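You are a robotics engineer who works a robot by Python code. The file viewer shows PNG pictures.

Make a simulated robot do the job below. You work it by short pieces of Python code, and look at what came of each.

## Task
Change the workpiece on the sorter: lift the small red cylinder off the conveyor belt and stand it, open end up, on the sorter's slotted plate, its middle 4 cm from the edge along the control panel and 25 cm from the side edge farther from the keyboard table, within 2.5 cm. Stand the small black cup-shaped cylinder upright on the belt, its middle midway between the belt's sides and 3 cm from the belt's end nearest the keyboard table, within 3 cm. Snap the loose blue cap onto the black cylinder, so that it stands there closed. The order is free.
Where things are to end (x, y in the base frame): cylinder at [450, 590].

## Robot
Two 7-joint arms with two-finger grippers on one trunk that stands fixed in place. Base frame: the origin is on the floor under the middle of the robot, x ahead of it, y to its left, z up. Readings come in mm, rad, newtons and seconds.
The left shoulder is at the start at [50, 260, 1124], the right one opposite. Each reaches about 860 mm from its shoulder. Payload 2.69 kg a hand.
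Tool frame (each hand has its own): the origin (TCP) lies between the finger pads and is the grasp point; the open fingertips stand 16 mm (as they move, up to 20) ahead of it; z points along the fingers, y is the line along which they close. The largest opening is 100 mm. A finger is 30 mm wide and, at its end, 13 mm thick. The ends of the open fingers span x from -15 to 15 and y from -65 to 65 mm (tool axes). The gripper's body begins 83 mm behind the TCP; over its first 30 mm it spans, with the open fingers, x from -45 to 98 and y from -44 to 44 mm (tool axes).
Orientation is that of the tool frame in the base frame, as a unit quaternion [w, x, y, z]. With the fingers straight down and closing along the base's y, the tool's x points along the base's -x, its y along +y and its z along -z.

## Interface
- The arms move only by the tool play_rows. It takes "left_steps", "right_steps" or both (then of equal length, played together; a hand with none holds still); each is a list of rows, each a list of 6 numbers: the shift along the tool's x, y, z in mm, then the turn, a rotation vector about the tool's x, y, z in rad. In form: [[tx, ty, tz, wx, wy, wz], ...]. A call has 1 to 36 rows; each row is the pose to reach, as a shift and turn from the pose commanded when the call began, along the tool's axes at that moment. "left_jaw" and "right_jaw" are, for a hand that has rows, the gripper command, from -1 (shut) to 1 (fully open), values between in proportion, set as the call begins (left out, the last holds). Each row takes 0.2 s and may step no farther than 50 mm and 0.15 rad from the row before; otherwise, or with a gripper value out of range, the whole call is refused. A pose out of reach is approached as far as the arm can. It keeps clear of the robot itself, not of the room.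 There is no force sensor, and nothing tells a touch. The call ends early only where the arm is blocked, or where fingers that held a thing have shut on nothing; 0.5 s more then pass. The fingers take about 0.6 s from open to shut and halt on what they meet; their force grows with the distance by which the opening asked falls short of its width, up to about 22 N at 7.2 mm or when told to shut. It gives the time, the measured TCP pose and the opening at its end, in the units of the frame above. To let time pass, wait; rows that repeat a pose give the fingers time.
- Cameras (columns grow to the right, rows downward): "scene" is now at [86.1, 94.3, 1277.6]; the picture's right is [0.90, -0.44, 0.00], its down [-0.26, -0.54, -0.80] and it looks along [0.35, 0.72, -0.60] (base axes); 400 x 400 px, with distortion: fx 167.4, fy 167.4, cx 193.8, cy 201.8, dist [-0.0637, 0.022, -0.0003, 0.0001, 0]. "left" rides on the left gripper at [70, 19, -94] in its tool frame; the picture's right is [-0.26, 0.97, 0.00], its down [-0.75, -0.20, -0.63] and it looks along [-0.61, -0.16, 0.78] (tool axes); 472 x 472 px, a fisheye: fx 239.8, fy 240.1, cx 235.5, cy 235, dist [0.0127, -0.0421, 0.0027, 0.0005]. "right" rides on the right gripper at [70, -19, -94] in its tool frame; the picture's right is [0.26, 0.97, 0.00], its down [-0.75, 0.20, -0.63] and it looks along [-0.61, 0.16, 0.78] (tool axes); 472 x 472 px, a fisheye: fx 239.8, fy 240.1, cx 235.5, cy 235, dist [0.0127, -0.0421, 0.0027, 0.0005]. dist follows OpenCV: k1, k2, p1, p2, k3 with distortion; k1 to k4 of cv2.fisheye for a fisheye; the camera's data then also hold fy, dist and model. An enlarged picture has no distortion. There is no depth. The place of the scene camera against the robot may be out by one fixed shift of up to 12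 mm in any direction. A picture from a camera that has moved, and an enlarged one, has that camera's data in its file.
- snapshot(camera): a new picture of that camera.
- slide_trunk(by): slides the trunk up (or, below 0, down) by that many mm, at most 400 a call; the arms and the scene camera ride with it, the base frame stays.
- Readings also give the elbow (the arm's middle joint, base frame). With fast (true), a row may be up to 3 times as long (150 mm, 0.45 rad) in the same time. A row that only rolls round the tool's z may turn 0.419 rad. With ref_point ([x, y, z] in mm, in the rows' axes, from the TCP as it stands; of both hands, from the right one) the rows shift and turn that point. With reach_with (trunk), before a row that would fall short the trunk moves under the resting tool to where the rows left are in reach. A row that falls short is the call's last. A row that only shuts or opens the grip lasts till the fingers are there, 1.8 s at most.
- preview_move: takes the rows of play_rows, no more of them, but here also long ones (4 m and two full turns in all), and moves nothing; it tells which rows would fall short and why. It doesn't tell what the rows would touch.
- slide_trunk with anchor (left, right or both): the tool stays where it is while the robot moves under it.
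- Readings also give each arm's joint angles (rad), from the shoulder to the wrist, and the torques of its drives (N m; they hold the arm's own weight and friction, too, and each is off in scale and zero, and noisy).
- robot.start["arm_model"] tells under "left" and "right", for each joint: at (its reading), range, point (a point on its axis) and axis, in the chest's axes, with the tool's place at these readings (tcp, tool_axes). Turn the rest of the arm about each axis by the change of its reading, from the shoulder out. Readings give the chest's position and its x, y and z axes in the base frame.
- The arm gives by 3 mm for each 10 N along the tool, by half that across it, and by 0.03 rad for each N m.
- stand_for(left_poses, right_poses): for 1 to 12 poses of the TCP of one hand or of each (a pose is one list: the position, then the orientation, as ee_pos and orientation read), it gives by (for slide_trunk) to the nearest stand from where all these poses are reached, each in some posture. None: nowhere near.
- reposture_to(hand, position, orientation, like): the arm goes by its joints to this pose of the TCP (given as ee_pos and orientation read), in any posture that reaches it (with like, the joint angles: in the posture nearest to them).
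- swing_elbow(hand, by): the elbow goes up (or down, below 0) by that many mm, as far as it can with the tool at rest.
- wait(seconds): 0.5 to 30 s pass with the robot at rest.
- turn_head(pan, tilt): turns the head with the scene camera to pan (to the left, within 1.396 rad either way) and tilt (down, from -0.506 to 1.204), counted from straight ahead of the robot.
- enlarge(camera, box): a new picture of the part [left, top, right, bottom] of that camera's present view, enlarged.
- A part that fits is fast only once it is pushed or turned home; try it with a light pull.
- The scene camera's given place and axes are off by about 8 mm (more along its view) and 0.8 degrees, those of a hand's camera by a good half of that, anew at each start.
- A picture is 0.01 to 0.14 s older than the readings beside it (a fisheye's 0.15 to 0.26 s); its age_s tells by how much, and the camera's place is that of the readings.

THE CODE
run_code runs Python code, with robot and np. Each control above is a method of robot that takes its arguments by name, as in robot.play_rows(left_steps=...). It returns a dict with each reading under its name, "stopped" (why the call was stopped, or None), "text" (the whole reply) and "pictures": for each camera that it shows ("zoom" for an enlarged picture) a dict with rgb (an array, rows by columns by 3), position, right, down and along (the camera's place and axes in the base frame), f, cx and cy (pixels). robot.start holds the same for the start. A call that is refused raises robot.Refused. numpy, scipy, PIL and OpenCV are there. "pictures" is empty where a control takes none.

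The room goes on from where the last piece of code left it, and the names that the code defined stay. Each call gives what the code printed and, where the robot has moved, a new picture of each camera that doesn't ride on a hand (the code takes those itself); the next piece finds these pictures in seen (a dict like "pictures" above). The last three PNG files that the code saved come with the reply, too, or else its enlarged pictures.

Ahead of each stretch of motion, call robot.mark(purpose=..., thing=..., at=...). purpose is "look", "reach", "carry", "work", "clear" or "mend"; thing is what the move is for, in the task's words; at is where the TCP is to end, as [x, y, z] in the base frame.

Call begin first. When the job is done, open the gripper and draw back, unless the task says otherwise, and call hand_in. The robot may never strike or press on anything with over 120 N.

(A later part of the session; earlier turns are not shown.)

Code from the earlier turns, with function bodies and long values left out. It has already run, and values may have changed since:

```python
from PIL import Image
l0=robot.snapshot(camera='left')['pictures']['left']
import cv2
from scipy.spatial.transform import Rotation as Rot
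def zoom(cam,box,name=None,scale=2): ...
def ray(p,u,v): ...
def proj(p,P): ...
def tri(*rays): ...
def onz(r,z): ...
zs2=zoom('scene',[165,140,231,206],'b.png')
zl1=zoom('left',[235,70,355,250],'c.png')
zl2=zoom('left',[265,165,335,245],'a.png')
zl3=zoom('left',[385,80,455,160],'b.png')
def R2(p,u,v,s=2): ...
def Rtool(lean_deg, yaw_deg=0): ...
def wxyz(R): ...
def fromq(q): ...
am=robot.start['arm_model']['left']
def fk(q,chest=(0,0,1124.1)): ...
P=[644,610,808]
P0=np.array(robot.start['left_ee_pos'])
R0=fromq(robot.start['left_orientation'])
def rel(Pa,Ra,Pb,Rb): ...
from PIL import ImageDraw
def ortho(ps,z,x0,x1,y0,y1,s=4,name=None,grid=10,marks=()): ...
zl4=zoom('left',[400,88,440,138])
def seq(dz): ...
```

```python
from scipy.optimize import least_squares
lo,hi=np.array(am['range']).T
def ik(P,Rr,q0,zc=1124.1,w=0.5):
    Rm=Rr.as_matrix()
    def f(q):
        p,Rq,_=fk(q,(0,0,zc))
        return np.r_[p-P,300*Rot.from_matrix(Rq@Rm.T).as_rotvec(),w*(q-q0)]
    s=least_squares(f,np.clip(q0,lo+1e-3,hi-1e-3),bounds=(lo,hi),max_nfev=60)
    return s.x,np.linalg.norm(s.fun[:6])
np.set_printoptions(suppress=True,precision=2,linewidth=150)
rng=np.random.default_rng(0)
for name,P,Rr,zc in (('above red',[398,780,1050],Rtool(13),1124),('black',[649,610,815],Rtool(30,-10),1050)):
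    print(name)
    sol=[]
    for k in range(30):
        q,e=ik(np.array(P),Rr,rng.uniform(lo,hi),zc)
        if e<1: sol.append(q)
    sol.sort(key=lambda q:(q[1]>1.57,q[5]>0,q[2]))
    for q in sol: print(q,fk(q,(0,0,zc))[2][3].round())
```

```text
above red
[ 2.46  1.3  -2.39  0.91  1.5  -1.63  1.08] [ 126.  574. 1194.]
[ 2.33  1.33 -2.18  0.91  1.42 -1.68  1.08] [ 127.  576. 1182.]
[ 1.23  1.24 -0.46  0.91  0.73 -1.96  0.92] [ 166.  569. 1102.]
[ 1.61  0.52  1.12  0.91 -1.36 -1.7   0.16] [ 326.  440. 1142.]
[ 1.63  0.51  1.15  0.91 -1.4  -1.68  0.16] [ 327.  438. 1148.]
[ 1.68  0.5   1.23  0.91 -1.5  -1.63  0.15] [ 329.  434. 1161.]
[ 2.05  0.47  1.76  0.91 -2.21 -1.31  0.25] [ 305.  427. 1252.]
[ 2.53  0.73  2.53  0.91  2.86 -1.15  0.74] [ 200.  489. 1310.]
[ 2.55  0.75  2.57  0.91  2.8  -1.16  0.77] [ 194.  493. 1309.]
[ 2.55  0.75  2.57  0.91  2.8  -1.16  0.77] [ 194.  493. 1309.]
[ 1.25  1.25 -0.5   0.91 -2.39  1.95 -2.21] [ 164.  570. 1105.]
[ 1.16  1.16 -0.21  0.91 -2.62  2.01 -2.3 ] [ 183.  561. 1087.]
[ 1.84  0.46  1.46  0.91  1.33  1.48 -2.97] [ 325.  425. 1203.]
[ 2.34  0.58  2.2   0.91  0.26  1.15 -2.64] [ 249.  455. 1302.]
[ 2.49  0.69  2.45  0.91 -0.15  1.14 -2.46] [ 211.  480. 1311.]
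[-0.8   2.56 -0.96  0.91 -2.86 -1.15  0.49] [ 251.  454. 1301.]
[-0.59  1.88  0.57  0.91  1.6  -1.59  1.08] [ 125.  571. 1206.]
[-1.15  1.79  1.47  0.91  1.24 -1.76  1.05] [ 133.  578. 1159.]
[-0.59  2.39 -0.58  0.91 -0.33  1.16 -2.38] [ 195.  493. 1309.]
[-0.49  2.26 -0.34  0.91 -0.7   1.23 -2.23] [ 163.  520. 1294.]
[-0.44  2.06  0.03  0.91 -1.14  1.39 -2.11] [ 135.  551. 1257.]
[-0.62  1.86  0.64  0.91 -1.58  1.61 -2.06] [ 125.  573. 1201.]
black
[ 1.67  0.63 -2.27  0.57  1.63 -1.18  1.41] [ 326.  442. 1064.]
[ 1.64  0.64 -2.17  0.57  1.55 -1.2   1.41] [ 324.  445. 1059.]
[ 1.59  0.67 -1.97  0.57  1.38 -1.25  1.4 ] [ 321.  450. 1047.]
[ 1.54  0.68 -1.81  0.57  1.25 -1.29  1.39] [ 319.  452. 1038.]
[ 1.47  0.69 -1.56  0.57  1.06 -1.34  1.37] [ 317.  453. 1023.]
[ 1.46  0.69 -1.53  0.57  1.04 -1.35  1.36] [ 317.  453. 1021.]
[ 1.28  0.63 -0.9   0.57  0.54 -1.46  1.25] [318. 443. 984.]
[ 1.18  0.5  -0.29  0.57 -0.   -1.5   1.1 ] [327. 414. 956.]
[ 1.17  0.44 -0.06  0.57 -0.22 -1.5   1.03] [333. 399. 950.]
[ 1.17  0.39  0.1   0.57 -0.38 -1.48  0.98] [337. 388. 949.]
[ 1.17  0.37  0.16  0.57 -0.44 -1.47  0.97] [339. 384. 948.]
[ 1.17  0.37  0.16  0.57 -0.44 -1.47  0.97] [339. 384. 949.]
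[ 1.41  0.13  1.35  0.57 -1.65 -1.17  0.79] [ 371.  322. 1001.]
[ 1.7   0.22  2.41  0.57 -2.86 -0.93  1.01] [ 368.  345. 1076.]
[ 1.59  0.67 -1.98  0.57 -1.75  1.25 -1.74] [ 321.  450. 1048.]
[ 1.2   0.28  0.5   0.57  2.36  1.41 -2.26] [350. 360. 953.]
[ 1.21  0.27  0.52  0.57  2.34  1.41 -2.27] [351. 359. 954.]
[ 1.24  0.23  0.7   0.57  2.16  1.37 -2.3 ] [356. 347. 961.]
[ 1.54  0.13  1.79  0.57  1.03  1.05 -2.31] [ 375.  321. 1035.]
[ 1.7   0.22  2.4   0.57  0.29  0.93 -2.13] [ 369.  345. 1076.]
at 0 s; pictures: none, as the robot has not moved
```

```python
q0=np.array(am['at'])
Ph=np.array([398,795,1075.]);Rh=Rtool(13)
for j1,j3 in ((1.3,-0.6),(1.5,-0.95),(1.7,-1.25),(2.0,-1.7),(2.3,-2.15)):
    qt,e=ik(Ph,Rh,np.array([j1,1.3,j3,0.75,0.7-0.4*(j3+0.46),-1.85,1.0]))
    path=[fk(q0+(qt-q0)*t) for t in np.linspace(0,1,9)]
    print(qt,round(e,2))
    print(' tcp',[tuple(int(v) for v in p[0]) for p in path])
    print(' elbow',[tuple(int(v) for v in p[2][3]) for p in path])
```

```text
[ 1.49  1.2  -0.65  0.76  0.68 -1.94  0.84] 0.0
 tcp [(360, 511, 1166), (354, 586, 1172), (345, 653, 1163), (337, 707, 1142), (336, 748, 1114), (343, 774, 1087), (358, 789, 1068), (378, 795, 1063), (397, 794, 1074)]
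 elbow [(53, 549, 1284), (35, 565, 1250), (29, 577, 1213), (35, 585, 1179), (52, 589, 1149), (78, 589, 1127), (110, 584, 1116), (145, 576, 1116), (180, 563, 1128)]
[ 1.62  1.25 -0.94  0.76  0.86 -1.89  0.89] 0.0
 tcp [(360, 511, 1166), (352, 586, 1167), (341, 651, 1153), (333, 703, 1127), (334, 740, 1097), (344, 765, 1070), (361, 780, 1054), (380, 789, 1054), (397, 794, 1074)]
 elbow [(53, 549, 1284), (33, 564, 1251), (25, 576, 1215), (30, 585, 1180), (46, 589, 1151), (72, 589, 1131), (103, 586, 1122), (137, 578, 1125), (168, 567, 1141)]
[ 1.78  1.27 -1.22  0.76  1.   -1.85  0.92] 0.0
 tcp [(360, 511, 1166), (349, 587, 1163), (337, 651, 1143), (330, 700, 1113), (333, 734, 1079), (346, 757, 1052), (365, 771, 1039), (384, 783, 1045), (397, 794, 1074)]
 elbow [(53, 549, 1284), (30, 564, 1250), (21, 576, 1214), (25, 584, 1179), (42, 589, 1151), (68, 590, 1132), (99, 586, 1126), (132, 580, 1133), (160, 570, 1154)]
[ 2.04  1.28 -1.67  0.76  1.2  -1.78  0.96] 0.0
 tcp [(360, 511, 1166), (345, 588, 1156), (331, 650, 1127), (327, 694, 1088), (335, 722, 1049), (353, 741, 1022), (374, 755, 1014), (392, 772, 1031), (397, 794, 1074)]
 elbow [(53, 549, 1284), (26, 564, 1249), (15, 577, 1211), (20, 585, 1175), (39, 589, 1147), (67, 590, 1131), (99, 586, 1130), (129, 580, 1144), (151, 570, 1172)]
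[ 2.29  1.26 -2.11  0.76  1.41 -1.7   0.98] 0.0
 tcp [(360, 511, 1166), (341, 589, 1147), (328, 647, 1108), (328, 684, 1059), (343, 704, 1016), (366, 717, 989), (389, 733, 988), (404, 758, 1016), (397, 794, 1075)]
 elbow [(53, 549, 1284), (23, 565, 1246), (12, 578, 1205), (19, 586, 1167), (41, 590, 1139), (73, 589, 1128), (105, 585, 1134), (131, 578, 1157), (145, 568, 1193)]
at 0 s; pictures: none, as the robot has not moved
```

```python
robot.mark(purpose='reach',thing='small red cylinder',at=[398,832,930])
st=robot.reposture_to(hand='left',position=[398,795,1075],orientation=wxyz(Rh),like=[1.62,1.25,-0.94,0.76,0.86,-1.89,0.89])
print(st['text'])
def snap(name=None,cam='left'):
    p=robot.snapshot(camera=cam)['pictures'][cam]
    if name: Image.fromarray(p['rgb']).resize((944,944),Image.LANCZOS).save(name)
    return p
import time; time.sleep(0.5)
l1=snap('a.png')
print({k:v for k,v in l1.items() if k!='rgb'})
```

```text
t: 3.5
left_ee_pos: [398.9, 794.7, 1075.4]
left_orientation: [0.08, -0.702, 0.703, 0.079]
left_gripper_width: 100.1
left_joint angles: [1.588, 1.243, -0.881, 0.757, 0.827, -1.899, 0.878]
left_joint torques: [7.94, 0.14, 3.94, 3.64, -0.21, 0.22, 0.03]
left_elbow: [170.8, 567.7, 1140.0]
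right_ee_pos: [374.8, 39.0, 1172.6]
right_orientation: [0.0, 0.0, 1.0, 0.0]
right_gripper_width: 99.7
right_joint angles: [1.983, 0.054, -1.265, 1.471, -1.169, 1.913, -1.59]
right_joint torques: [13.88, 3.19, 6.67, -1.31, -0.05, 0.2, 0.01]
right_elbow: [350.9, -256.7, 1263.0]
trunk travel left (down, up): [-182.0, 141.0]
chest position: [0.2, 0.3, 1125.7]
chest axes: [[1.0, 0.0, 0.0], [0.0, 1.0, -0.0001], [0.0, 0.0001, 1.0]]
head pan, tilt: [1.115, 0.644]
{'position': array([ 379. ,  704.5, 1151.2]), 'right': array([-0.97,  0.25,  0.06]), 'down': array([0.2 , 0.59, 0.78]), 'along': array([ 0.16,  0.77, -0.62]), 'f': 239.8, 'cx': 235.5, 'cy': 235.0, 'fy': 240.1, 'dist': array([ 0.01, -0.04,  0.  ,  0.  ]), 'model': 'fisheye', 'age_s': 0.183}
at 4 s; pictures: scene, a.png
```

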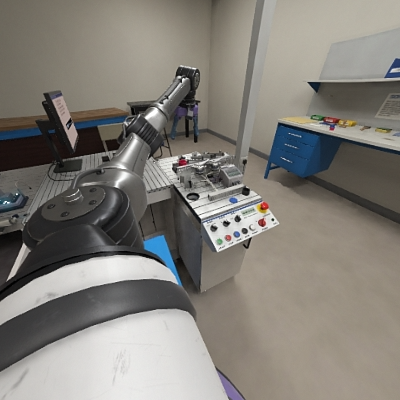

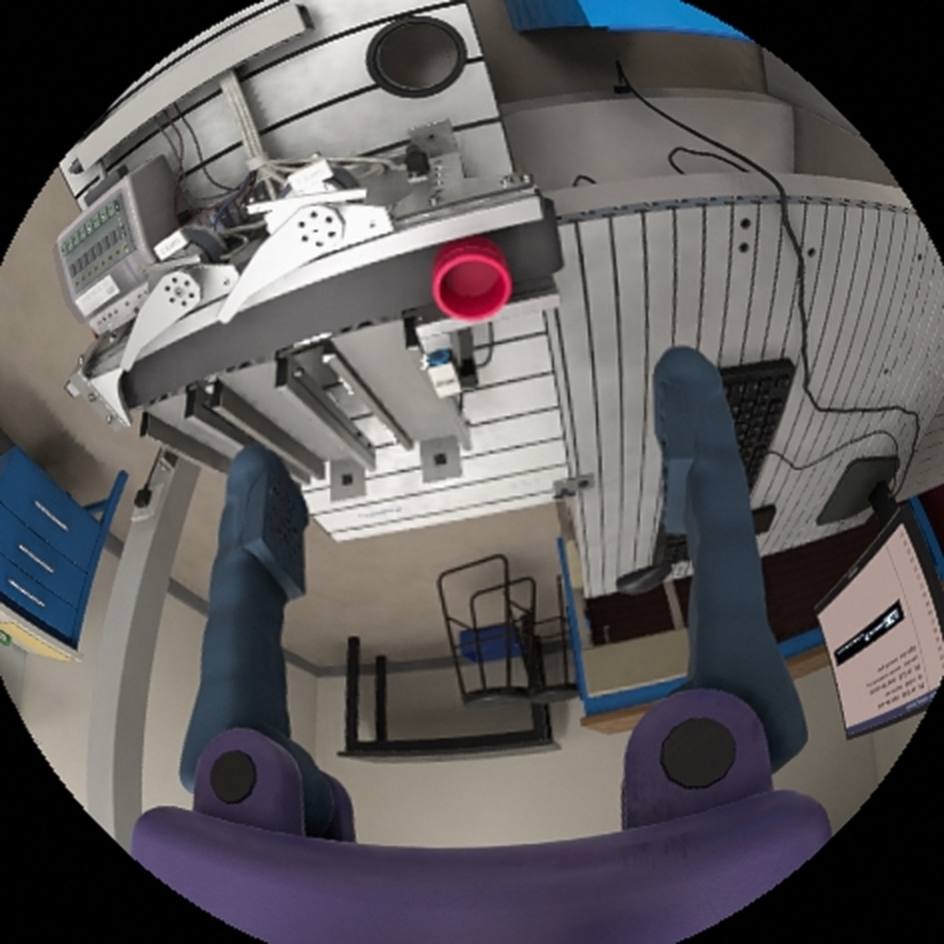

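```python
def zat(p,P,half=40,cam='left',name=None):
    u,v=proj(p,P)[0]
    W=p['rgb'].shape[0]
    return zoom(cam,[max(0,u-half),max(0,v-half),min(W,u+half),min(W,v+half)],name)
V1=[l1,zoom('left',[90,10,300,220]),zat(l1,[395,710,790],35),zat(l1,[452,774,928],40),zat(l1,[420,874,928],40),zat(l1,[385,830,920],45)]
S1=st
ortho(V1,916,310,470,770,900,s=6,name='b.png')
ortho(V1,790,330,720,600,860,s=3,name='a.png',grid=20)
Image.fromarray(V1[-1]['rgb']).resize((944,944),Image.LANCZOS).save('c.png')
```

```text
at 4 s; pictures: b.png, a.png, c.png
```

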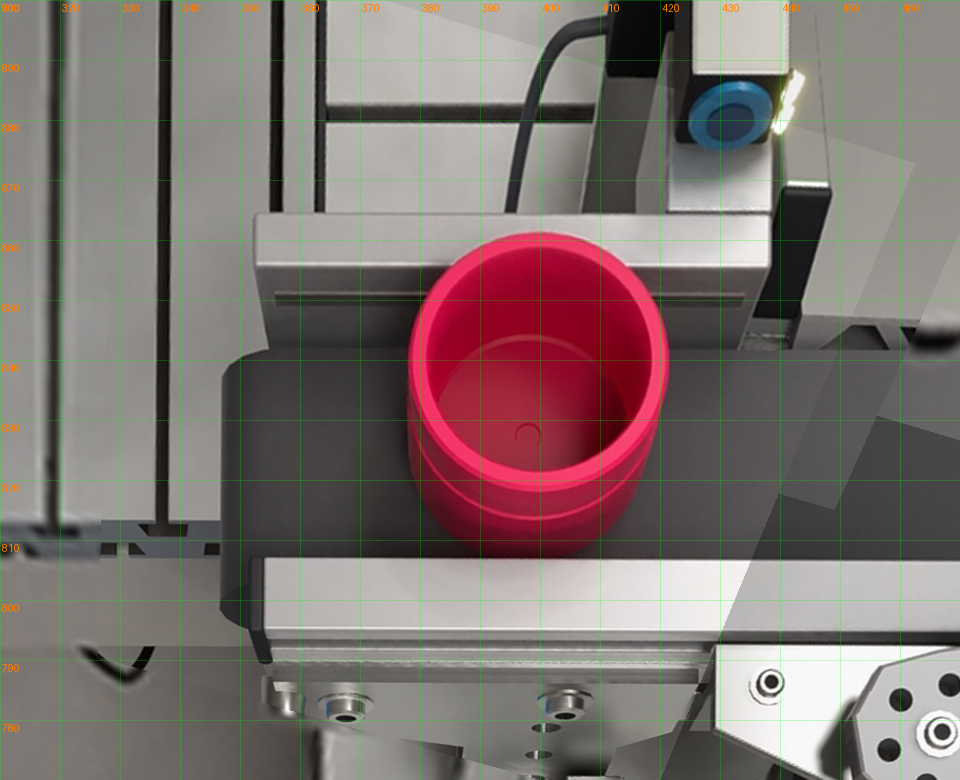

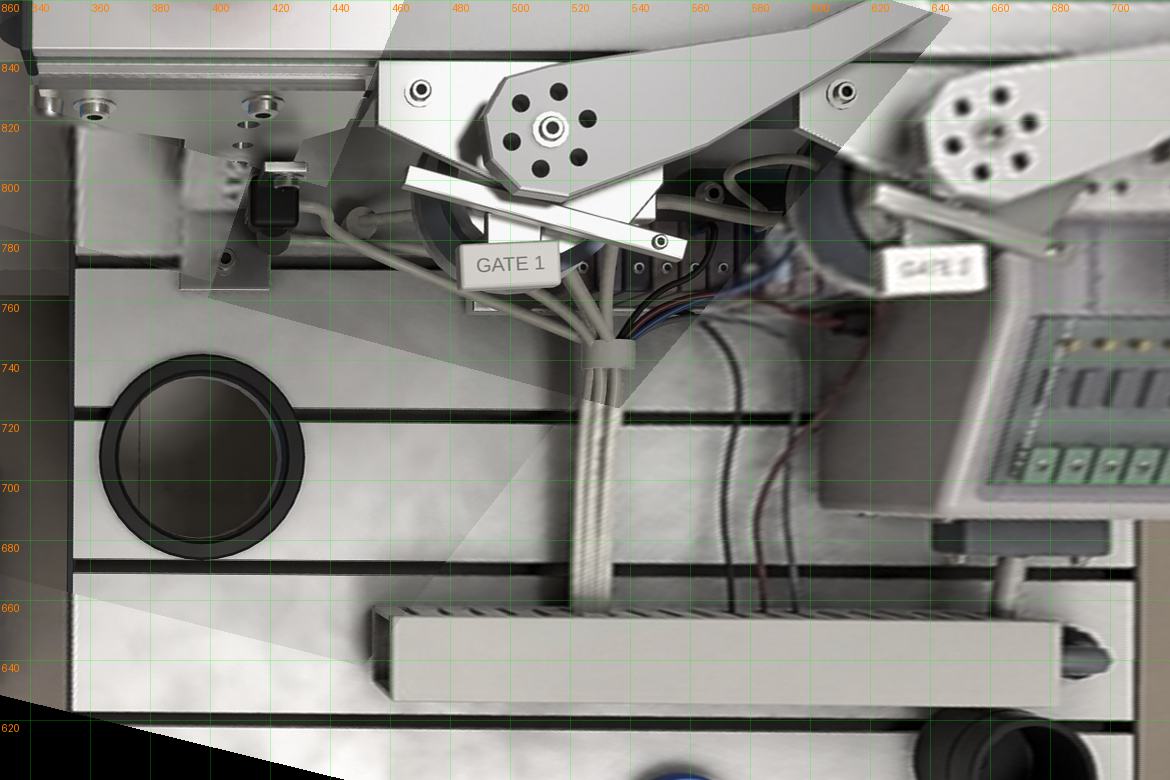

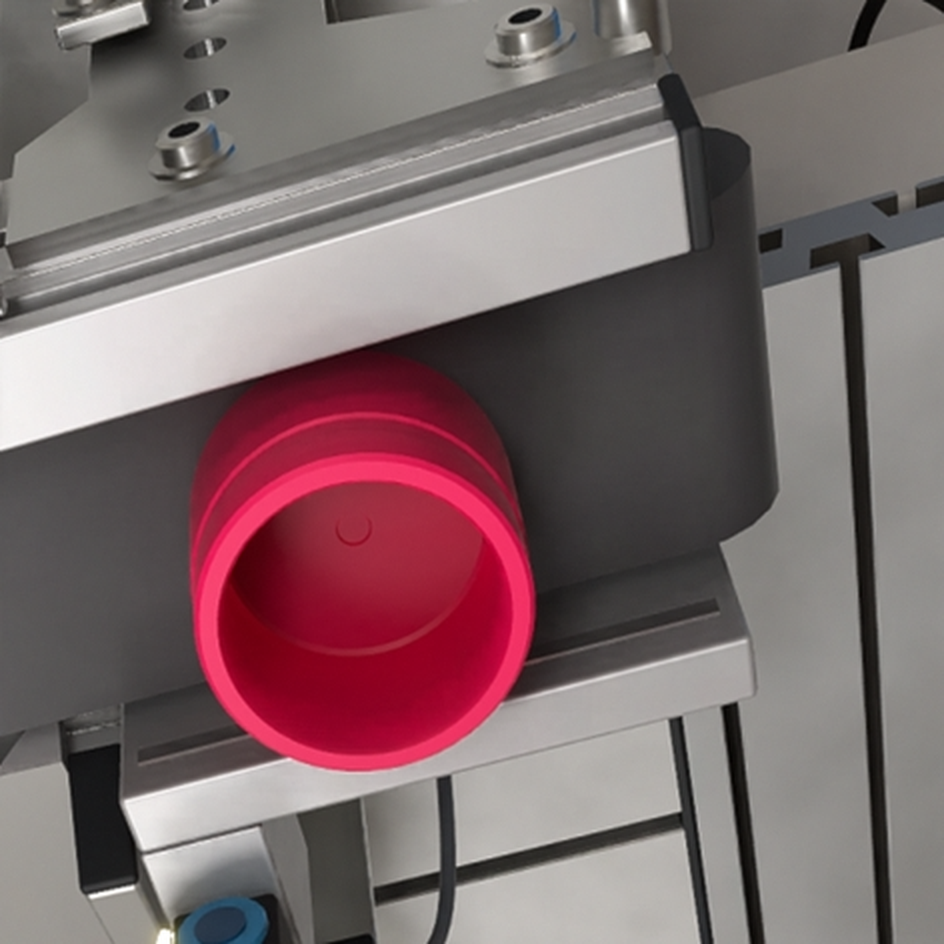

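```python
fA=zoom('left',[95,215,185,305],'a.png')
fB=zoom('left',[300,165,405,275],'b.png')
fC=zoom('left',[80,330,170,420])
fD=zoom('left',[305,330,395,420])
Image.fromarray(np.hstack([fC['rgb'],fD['rgb']])).save('c.png')
```

```text
at 4 s; pictures: a.png, b.png, c.png
```

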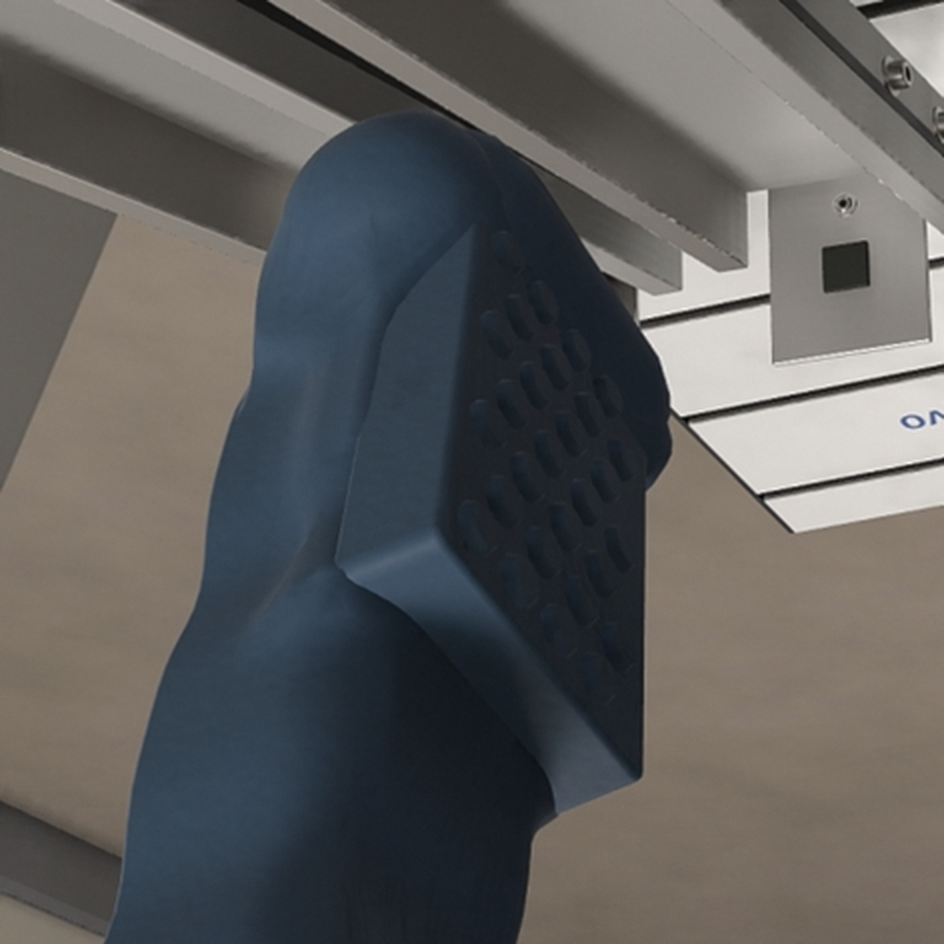

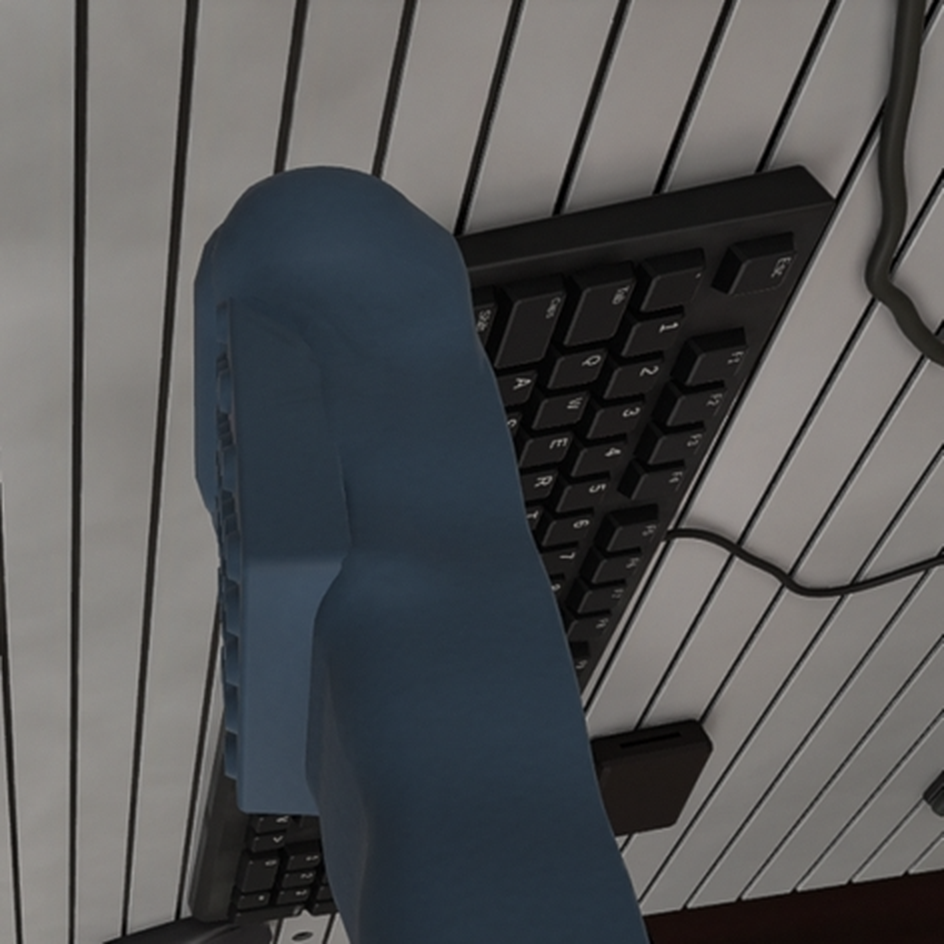

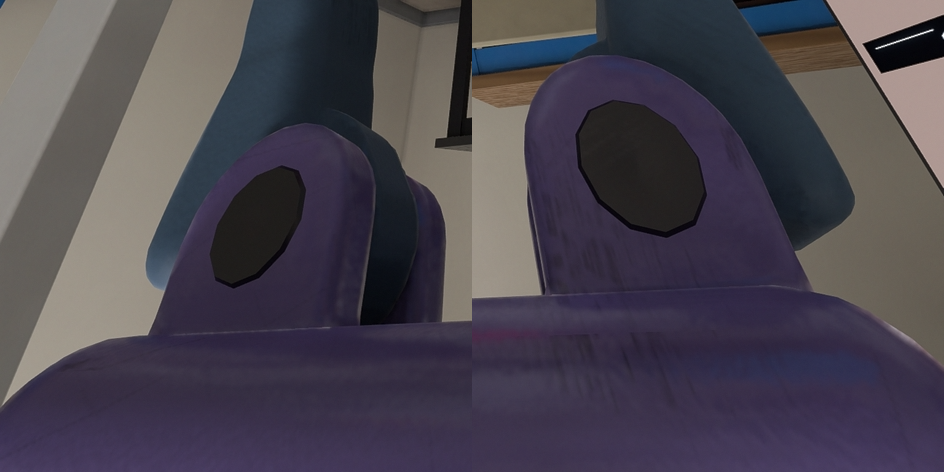

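```python
def pose(s): return np.array(s['left_ee_pos'],float),fromq(s['left_orientation'])
def camR(p): return np.stack([p['right'],p['down'],p['along']],1)
# nominal mount
Ms=[];
for s,p in ((robot.start,l0),(S1,l1)):
    P,Rr=pose(s);Ms.append(Rr.inv()*Rot.from_matrix(camR(p)));print(Rr.inv().apply(p['position']-P),Ms[-1].as_matrix().T.round(4).tolist())
Mn=Rot.concatenate(Ms).mean()
cn=np.mean([pose(s)[1].inv().apply(p['position']-pose(s)[0]) for s,p in ((robot.start,l0),(S1,l1))],0)
def toolof(p):
    Rt=Rot.from_matrix(camR(p))*Mn.inv();return p['position']-Rt.apply(cn),Rt
def oray(p,z,x0,y1,s,u,v):
    P=np.array([x0+(u+.5)/s,y1-(v+.5)/s,z]);d=P-p['position'];return d/np.linalg.norm(d)
obs={}
def add(name,p,d): obs.setdefault(name,[]).append((toolof(p),toolof(p)[1].inv().apply(d)))
hi_pts=dict(fr1=((268,256),(256,265)),fr2=((270,208),(256,213)),fr3=((772,259),(769,266)),nr1=((277,547),(265,557)),nr2=((276,618),(265,628)),wp=((714,646),(717,646)),screw=((770,676),(770,682)),lens=((745,103),(731,120)),s1=((717,48),(694,72)),s2=((808,50),(789,73)),post=((832,185),(829,187)),red=((565,330),(539,361.5)),g1=((906,675),(900,699)),g2=((893,722),(888,750)))
for k,(a,b) in hi_pts.items():
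    add(k,l0,oray(l0,916,310,900,6,*a));add(k,l1,oray(l1,916,310,900,6,*b))
lo_pts=dict(ring=((199,153),(202,456)),e4=((72,111.5),(75,414)),e3=((71,263),(74,566)),f3=((1117,271),(1134,574)),f2=((1117,421.5),(1133,726)),d1=((401,276),(392,616)),d2=((401,359),(392,701)),d3=((1046,277),(1062,622)),d4=((1046,360),(1061,707)))
for k,(a,b) in lo_pts.items():
    add(k,l0,oray(l0,790,330,760,3,*a));add(k,l1,oray(l1,790,330,860,3,*b))
def tdir(p,u,v,s=2): return toolof(p)[1].inv().apply(R2(p,u,v,s)[1])
fobs=[(tdir(fA,475,224),(1,-1,0)),(tdir(fA,439,533),(1,-1,1)),(tdir(fA,641,778),(-1,-1,1)),(tdir(fB,232,303),(1,1,0)),(tdir(fB,243,562),(1,1,1)),(tdir(fB,240,808),(-1,1,1)),(tdir(fC,256,227,1),(1,-1,2)),(tdir(fD,169,167,1),(1,1,2))]
planes=[['e4','e3','f3','f2'],['d1','d2','d3','d4']]
def BA(usef=True,verbose=True):
    names=[k for k in obs if len(obs[k])>1]
    X0=np.array([tri(*[(P+Rt.apply(cn),Rt.apply(d)) for (P,Rt),d in obs[k]])[0] for k in names])
    def f(x):
        c=cn+x[:3];dR=Rot.from_rotvec(x[3:6]).as_matrix();F=x[6:14];X=x[14:].reshape(-1,3);r=[x[:3]/3,x[3:6]/0.005]
        for k,Xk in zip(names,X):
            for (P,Rt),d in obs[k]:
                v=Rt.as_matrix().T@(Xk-P)-c;r.append((v/np.linalg.norm(v)-dR@d)/0.0012)
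        for d,(sx,sy,i) in fobs:
            Q=[[F[0],F[1],F[2]],[F[0],F[3],F[4]],F[5:8]][i]*np.array([sx,sy,1]);v=Q-c
            r.append((v/np.linalg.norm(v)-dR@d)/(0.003 if usef else 1))
        for pl in planes:
            z=np.array([X[names.index(k),2] for k in pl]);r.append((z-z.mean())/0.2)
        return np.concatenate(r)
    s=least_squares(f,np.r_[np.zeros(6),10,50,5,42,-25,20,27,-70,X0.ravel()],x_scale='jac')
    cov=np.linalg.pinv(s.jac.T@s.jac)
    if verbose:
        print('dc',s.x[:3],'+-',np.sqrt(np.diag(cov)[:3]),'dr deg',np.degrees(s.x[3:6]),'+-',np.degrees(np.sqrt(np.diag(cov)[3:6])),'F',s.x[6:14],'chi2',2*s.cost,len(s.fun))
        print({k:X.round(1).tolist() for k,X in zip(names,s.x[14:].reshape(-1,3))})
    return s.x[:6]
BA(False);cal=BA(True)
```

```text
[ 68.46  19.34 -94.7 ] [[-0.258, 0.9661, -0.001], [-0.7498, -0.2009, -0.6304], [-0.6093, -0.1619, 0.7763]]
[ 71.    19.66 -94.07] [[-0.2558, 0.9667, 0.0006], [-0.7509, -0.1983, -0.63], [-0.6089, -0.1616, 0.7766]]
dc [ 1.15 -0.81 -0.04] +- [0.98 1.75 2.97] dr deg [-0.26 -0.22  0.05] +- [0.15 0.1  0.27] F [ 10.8   50.53  -1.45  42.72 -27.41  16.91  29.79 -82.32] chi2 6.264381776531993 176
{'fr1': [353.6, 848.8, 927.0], 'fr2': [353.7, 856.9, 927.2], 'fr3': [434.9, 847.6, 928.2], 'nr1': [355.0, 802.6, 925.9], 'nr2': [355.0, 791.5, 925.3], 'wp': [428.1, 790.0, 921.4], 'screw': [436.1, 783.2, 923.9], 'lens': [427.2, 864.8, 936.1], 's1': [420.6, 867.9, 941.5], 's2': [434.7, 867.8, 941.4], 'post': [444.7, 860.4, 927.6], 'red': [397.8, 826.4, 938.7], 'g1': [454.6, 777.9, 931.3], 'g2': [452.4, 769.8, 932.0], 'ring': [396.3, 708.1, 796.2], 'e4': [354.6, 722.0, 795.2], 'e3': [354.3, 672.0, 795.2], 'f3': [700.8, 669.5, 795.2], 'f2': [700.5, 619.8, 795.2], 'd1': [452.2, 659.4, 824.6], 'd2': [452.2, 633.8,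 824.6], 'd3': [652.8, 658.2, 824.6], 'd4': [652.5, 632.6, 824.6]}
dc [0.89 0.74 0.41] +- [0.89 0.67 2.94] dr deg [-0.2  -0.22 -0.15] +- [0.12 0.09 0.19] F [ 10.46  51.19  -0.33  43.16 -26.86  11.4   32.62 -80.71] chi2 8.531104021828828 176
{'fr1': [352.3, 847.5, 928.9], 'fr2': [352.3, 855.5, 929.1], 'fr3': [432.7, 846.4, 930.4], 'nr1': [353.8, 801.8, 927.9], 'nr2': [353.8, 790.8, 927.3], 'wp': [426.2, 789.5, 923.5], 'screw': [434.2, 782.9, 926.0], 'lens': [425.0, 863.3, 938.4], 's1': [418.4, 866.3, 943.7], 's2': [432.4, 866.2, 943.7], 'post': [442.3, 859.1, 929.9], 'red': [396.0, 825.4, 940.8], 'g1': [452.5, 777.7, 933.2], 'g2': [450.3, 769.7, 933.9], 'ring': [395.3, 708.4, 798.5], 'e4': [353.8, 722.0, 797.6], 'e3': [353.6, 672.4, 797.6], 'f3': [698.0, 671.1, 797.6], 'f2': [697.9, 621.7, 797.6], 'd1': [450.9, 660.3, 826.8], 'd2': [450.9, 634.8, 826.8], 'd3': [650.1, 659.7, 826.9], 'd4': [650.0, 634.3, 826.8]}
at 4 s; pictures: none, as the robot has not moved
```

```python
st=robot.slide_trunk(by=-60)
print(st['text'])
time.sleep(0.5)
l2=snap();S2=st
print(l2['position'],toolof(l2)[0])
V2=[l2,zoom('left',[60,10,330,250]),zat(l2,[395,710,795],40),zat(l2,[452,774,930],45),zat(l2,[425,865,935],40),zat(l2,[360,830,925],45),zat(l2,[396,828,930],45)]
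ortho(V2,916,310,470,770,900,s=6,name='b.png')
ortho(V2,790,330,720,600,860,s=3,name='a.png',grid=20)
zs3=zoom('scene',[155,110,225,180],'c.png')
```

```text
t: 4.8
left_ee_pos: [398.1, 795.2, 1015.6]
left_orientation: [0.08, -0.702, 0.703, 0.079]
left_gripper_width: 100.1
left_joint angles: [1.623, 1.25, -0.939, 0.756, 0.857, -1.894, 0.885]
left_joint torques: [8.01, -0.54, 3.87, 3.47, -0.22, 0.36, 0.05]
left_elbow: [168.4, 569.5, 1079.2]
right_ee_pos: [374.0, 39.4, 1112.6]
right_orientation: [0.0, 0.0, 1.0, 0.0]
right_gripper_width: 99.7
right_joint angles: [1.976, 0.049, -1.25, 1.468, -1.178, 1.927, -1.585]
right_joint torques: [13.83, 3.22, 6.38, -0.88, -0.12, 0.12, 0.06]
right_elbow: [351.4, -256.3, 1199.8]
trunk travel left (down, up): [-122.0, 201.0]
chest position: [-0.2, -0.2, 1063.8]
chest axes: [[1.0, 0.0, 0.0003], [0.0, 1.0, 0.0002], [-0.0003, -0.0002, 1.0]]
head pan, tilt: [1.115, 0.644]
[ 377.9  704.7 1092.2] [ 397.93  793.61 1015.74]
at 5 s; pictures: scene, b.png, a.png, c.png
```

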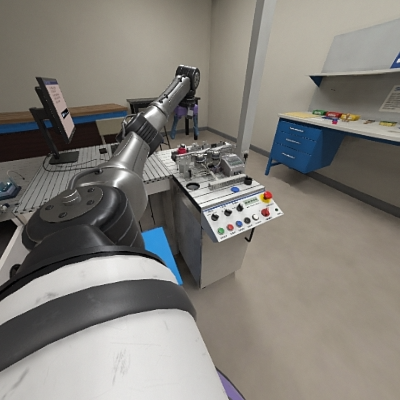

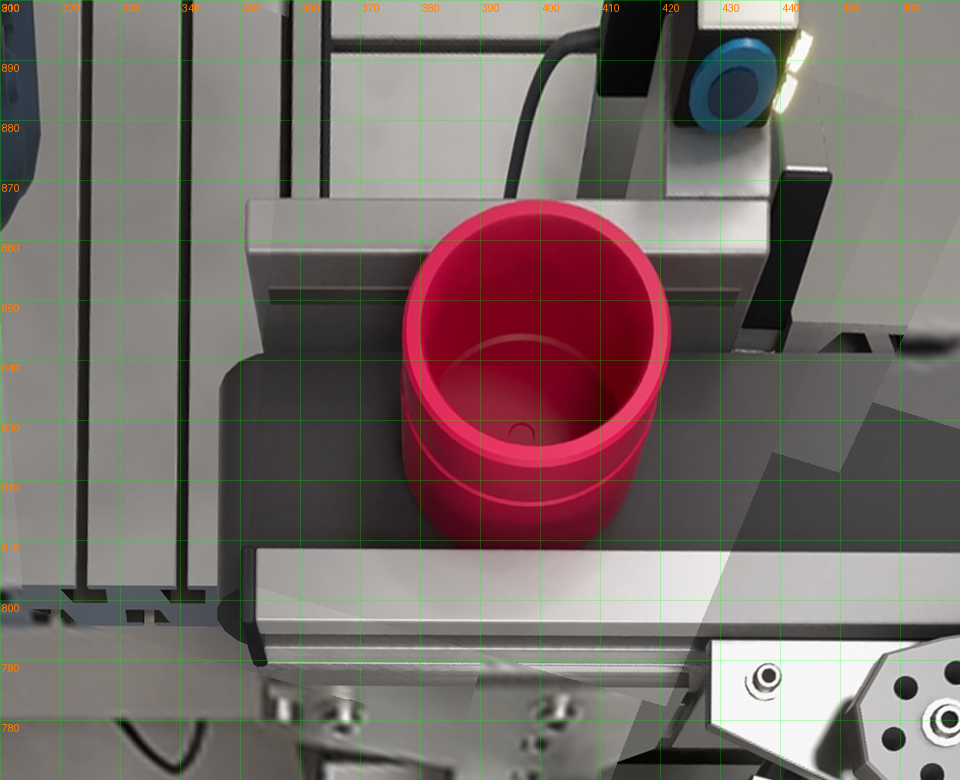

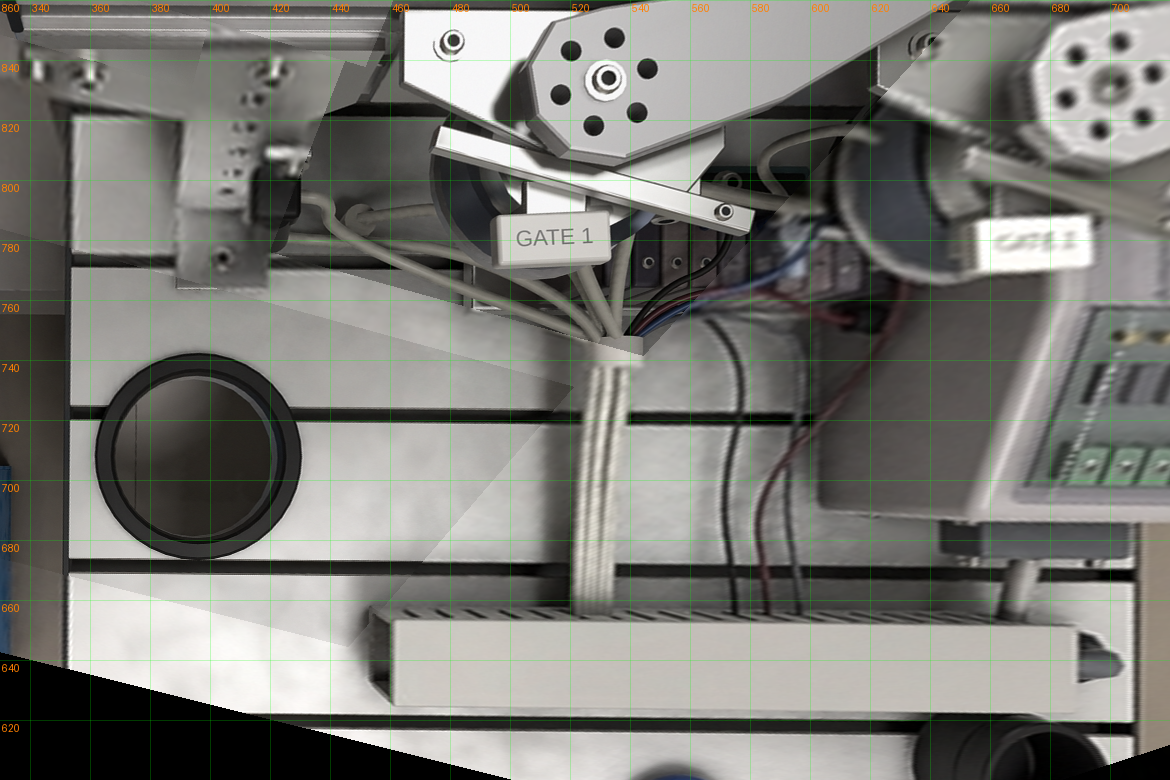

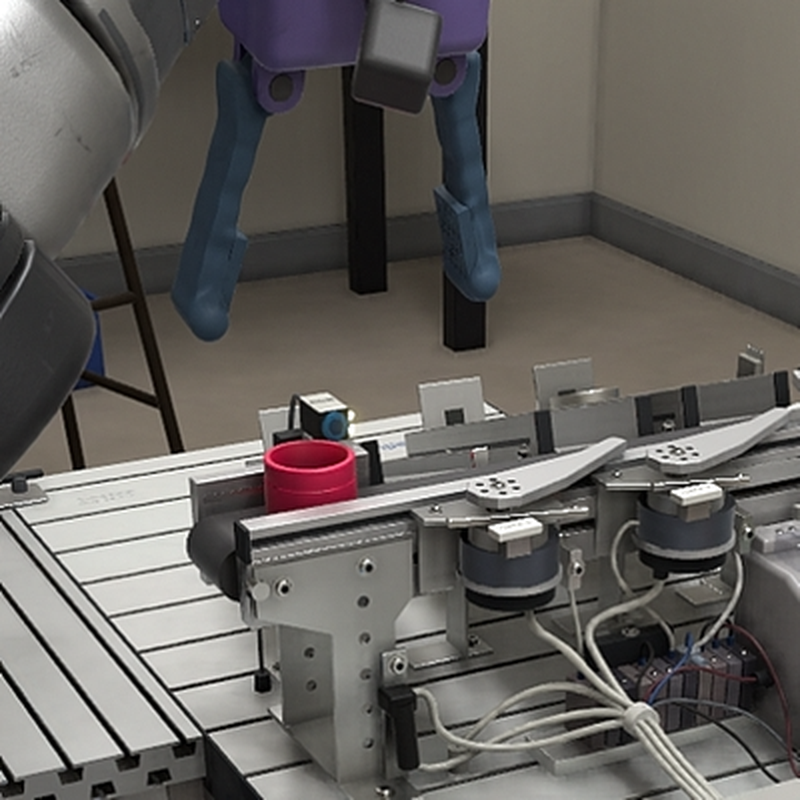

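```python
cn=np.array([70,19.2,-94.3])
views={}
def addview(k,p,s,Pc=None):
    P,Rt=toolof(p);Ps=[P,pose(s)[0]]
    views[k]=(np.mean(Ps,0),Rot.concatenate([Rt,pose(s)[1]]).mean(),p)
addview(0,l0,robot.start);addview(1,l1,S1);addview(2,l2,S2)
obs={}
def add(name,k,d): obs.setdefault(name,{})[k]=toolof(views[k][2])[1].inv().apply(d)
hi2=dict(fr1=(248,252),fr2=(248,200),fr3=(767,253),nr1=(256,548),nr2=(256,620),wp=(711,641),screw=(768,676),lens=(733,87),s1=(698,27),s2=(797,28),post=(830,172),red=(537,329),g1=(905,687),g2=(893,739))
lo2=dict(ring=(198,456),e4=(71,413),e3=(70,566),f3=(1134,574),f2=(1133,727),d1=(393,619),d2=(392,705),d3=(1078,626),d4=(1077,712))
for k,(a,b) in hi_pts.items():
    add(k,0,oray(l0,916,310,900,6,*a));add(k,1,oray(l1,916,310,900,6,*b));add(k,2,oray(l2,916,310,900,6,*hi2[k]))
for k,(a,b) in lo_pts.items():
    add(k,0,oray(l0,790,330,760,3,*a));add(k,1,oray(l1,790,330,860,3,*b));add(k,2,oray(l2,790,330,860,3,*lo2[k]))
def BA(usef=True,verbose=True,dists=()):
    names=[k for k in obs if len(obs[k])>1];vk=list(views)
    X0=np.array([tri(*[(views[v][0]+views[v][1].apply(cn),views[v][1].apply(d)) for v,d in obs[k].items()])[0] for k in names])
    nv=len(vk)
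    io=np.array([(i,vk.index(v)) for i,k in enumerate(names) for v in obs[k]]);D=np.array([obs[k][v] for k in names for v in obs[k]])
    VP=np.array([views[v][0] for v in vk]);VR=Rot.concatenate([views[v][1] for v in vk])
    def f(x):
        c=cn+x[:3];dR=Rot.from_rotvec(x[3:6]).as_matrix();F=x[6:14];E=x[14:14+6*nv].reshape(-1,6);X=x[14+6*nv:].reshape(-1,3)
        r=[x[:3]/2.5,x[3:6]/0.005,E[:,:3].ravel()/0.4,E[:,3:].ravel()/0.0012]
        Rm=(VR*Rot.from_rotvec(E[:,3:])).as_matrix()
        v=np.einsum('nji,nj->ni',Rm[io[:,1]],X[io[:,0]]-(VP+E[:,:3])[io[:,1]])-c
        n=np.linalg.norm(v,axis=1)[:,None]
        r.append(((v/n-D@dR.T)/0.0008).ravel())
        for d,(sx,sy,i) in fobs:
            Q=[[F[0],F[1],F[2]],[F[0],F[3],F[4]],F[5:8]][i]*np.array([sx,sy,1]);v=Q-c
            r.append((v/np.linalg.norm(v)-dR@d)/(0.003 if usef else 1))
        for pl in planes:
            z=np.array([X[names.index(k),2] for k in pl]);r.append((z-z.mean())/0.2)
        for a,b,L in dists: r.append([(np.linalg.norm(X[names.index(a)]-X[names.index(b)])-L)/0.3])
        return np.concatenate(r)
    s=least_squares(f,np.r_[np.zeros(6),10,50,5,42,-25,20,27,-70,np.zeros(6*nv),X0.ravel()],x_scale='jac')
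    cov=np.linalg.pinv(s.jac.T@s.jac);sd=np.sqrt(np.diag(cov))
    W={k:X for k,X in zip(names,s.x[14+6*nv:].reshape(-1,3))}
    E={k:e for k,e in zip(vk,s.x[14:14+6*nv].reshape(-1,6))}
    if verbose:
        print('dc',s.x[:3],'+-',sd[:3],'dr deg',np.degrees(s.x[3:6]),'+-',np.degrees(sd[3:6]),'F',s.x[6:14],'chi2',2*s.cost,len(s.fun),'sd pt',sd[14+6*nv:17+6*nv])
        print({k:X.round(1).tolist() for k,X in W.items()})
    return s.x[:6],W,E
planes=[['e4','e3','f3','f2'],['d1','d2','d3','d4'],['fr1','fr2','fr3']]
BA(False);cal,W,E=BA(True)
```

```text
dc [ 0.98 -0.92  0.01] +- [0.94 1.05 2.47] dr deg [-0.34 -0.19  0.09] +- [0.11 0.09 0.27] F [ 10.87  50.5   -1.19  42.69 -27.13  18.26  29.11 -82.41] chi2 25.613725689030346 266 sd pt [1.03 1.44 2.84]
{'fr1': [353.1, 850.6, 925.2], 'fr2': [353.1, 858.8, 925.3], 'fr3': [435.2, 850.0, 925.3], 'nr1': [354.4, 803.8, 924.7], 'nr2': [354.3, 792.6, 924.2], 'wp': [427.8, 791.2, 920.0], 'screw': [436.0, 784.2, 922.7], 'lens': [427.0, 866.4, 934.7], 's1': [420.3, 869.6, 940.1], 's2': [434.6, 869.4, 940.0], 'post': [444.8, 862.2, 925.8], 'red': [397.3, 827.4, 938.2], 'g1': [454.4, 778.9, 930.1], 'g2': [452.3, 770.7, 930.9], 'ring': [395.4, 708.6, 795.5], 'e4': [353.7, 722.7, 794.1], 'e3': [353.4, 672.5, 794.1], 'f3': [700.4, 670.1, 794.1], 'f2': [700.0, 620.3, 794.1], 'd1': [451.6, 659.9, 823.3], 'd2': [451.5, 634.4, 823.2], 'd3': [652.5, 658.5, 823.3], 'd4': [652.2, 633.0, 823.3]}
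dc [0.46 0.61 0.77] +- [0.87 0.59 2.43] dr deg [-0.32 -0.22 -0.26] +- [0.1  0.09 0.17] F [ 10.43  51.03  -0.09  42.99 -26.57  11.9   32.2  -80.39] chi2 29.870310783818987 266 sd pt [0.43 1.36 2.81]
{'fr1': [351.2, 850.4, 925.9], 'fr2': [351.2, 858.6, 925.9], 'fr3': [432.9, 850.4, 925.9], 'nr1': [352.9, 803.8, 925.4], 'nr2': [352.9, 792.7, 924.9], 'wp': [425.9, 791.7, 920.8], 'screw': [434.0, 784.8, 923.6], 'lens': [424.6, 866.6, 935.4], 's1': [418.0, 869.7, 940.7], 's2': [432.1, 869.6, 940.6], 'post': [442.4, 862.6, 926.4], 'red': [395.3, 827.6, 938.9], 'g1': [452.4, 779.7, 930.9], 'g2': [450.3, 771.5, 931.7], 'ring': [394.4, 709.6, 796.4], 'e4': [352.8, 723.3, 795.2], 'e3': [352.8, 673.3, 795.2], 'f3': [698.5, 673.1, 795.1], 'f2': [698.4, 623.4, 795.1], 'd1': [450.6, 661.5, 824.3], 'd2': [450.6, 636.0, 824.3], 'd3': [650.6, 661.2, 824.4], 'd4': [650.5, 635.9, 824.4]}
at 5 s; pictures: none, as the robot has not moved
```

```python
from scipy.interpolate import PchipInterpolator
Pc=np.array([398,795,1015.]);Rc=Rh
def plan(wps,vmax=40,wmax=0.12,acc=14,vend=5):
    Ps=np.array([Pc]+[w[0] for w in wps],float);Ws=np.array([np.zeros(3)]+[(Rc.inv()*w[1]).as_rotvec() for w in wps])
    Y=np.hstack([Ps,Ws*vmax/wmax])
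    seg=np.maximum(np.linalg.norm(np.diff(Y[:,:3],axis=0),axis=1),np.linalg.norm(np.diff(Y[:,3:],axis=0),axis=1))
    t=np.r_[0,np.cumsum(np.maximum(seg,1e-3))];f=PchipInterpolator(t,Y)
    tt=np.linspace(0,t[-1],800);Z=f(tt)
    s=np.r_[0,np.cumsum(np.maximum(np.linalg.norm(np.diff(Z[:,:3],axis=0),axis=1),np.linalg.norm(np.diff(Z[:,3:],axis=0),axis=1)))]
    n=1
    while True:
        i=np.arange(n);v=np.minimum(np.minimum(acc*(i+0.7),vend+acc*(n-1-i)),vmax)
        if v.sum()>=s[-1]: break
        n+=1
    Z=f(np.interp(np.cumsum(v)/v.sum()*s[-1],s,tt))
    return [(z[:3],Rc*Rot.from_rotvec(z[3:]*wmax/vmax)) for z in Z]
def go(wps,jaw=None,preview=False,**kw):
    global Pc,Rc,st
    pl=plan(wps,**kw);rows=[rel(Pc,Rc,p,r) for p,r in pl]
    pv=robot.preview_move(left_steps=rows)['text']
    if preview or not pv.startswith('every'):
        print(len(rows),pv,[tuple(int(round(v)) for v in p) for p,_ in pl]);return False
    a=dict(left_steps=rows)
    if jaw is not None: a['left_jaw']=jaw/50-1
    st=robot.play_rows(**a);Pc,Rc=pl[-1]
    print(len(rows),'rows; t',st['t'],'stopped',st['stopped'],'cmd',Pc,'is',st['left_ee_pos'],'rot err',np.degrees((pose(st)[1]*Rc.inv()).as_rotvec()),'w',st['left_gripper_width'],'q',st['left_joint angles'],'tq',st['left_joint torques'],'chest',st['chest position'][2])
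    return st['stopped'] is None
def grip(mm,n=1):
    global st
    st=robot.play_rows(left_steps=[[0]*6]*n,left_jaw=mm/50-1)
    print('grip t',st['t'],st['stopped'],st['left_ee_pos'],'w',st['left_gripper_width'],'tq',st['left_joint torques'])
def fix(p,P=None,Rt=None):
    P1,R1=toolof(p)
    if P is None: P=P1
    if Rt is None: Rt=R1
    M=(Rt*Rot.from_rotvec(cal[3:6])*Mn).as_matrix()
    q=dict(p);q.update(position=P+Rt.apply(cn+cal[:3]),right=M[:,0],down=M[:,1],along=M[:,2]);return q
robot.mark(purpose='reach',thing='small red cylinder',at=[395.5,825.3,941])
go([([395.5,820,975],Rh),([395.5,825.3,941],Rh)],jaw=62,vmax=25,acc=9)
time.sleep(0.4)
l3=snap('a.png');S3=st
V3=[l3,zoom('left',[130,140,380,390],'b.png')]
zs4=zoom('scene',[160,125,210,175],'c.png')
```

```text
6 rows; t 6.5 stopped None cmd [395.5 825.3 941. ] is [395.6, 823.9, 941.3] rot err [-0.09 -0.07 -0.09] w 62.0 q [1.436, 1.265, -0.916, 0.667, 0.944, -1.707, 0.855] tq [7.88, 2.3, 3.96, 2.96, -0.23, 0.35, -0.04] chest 1063.8
at 6 s; pictures: scene, a.png, b.png, c.png
```

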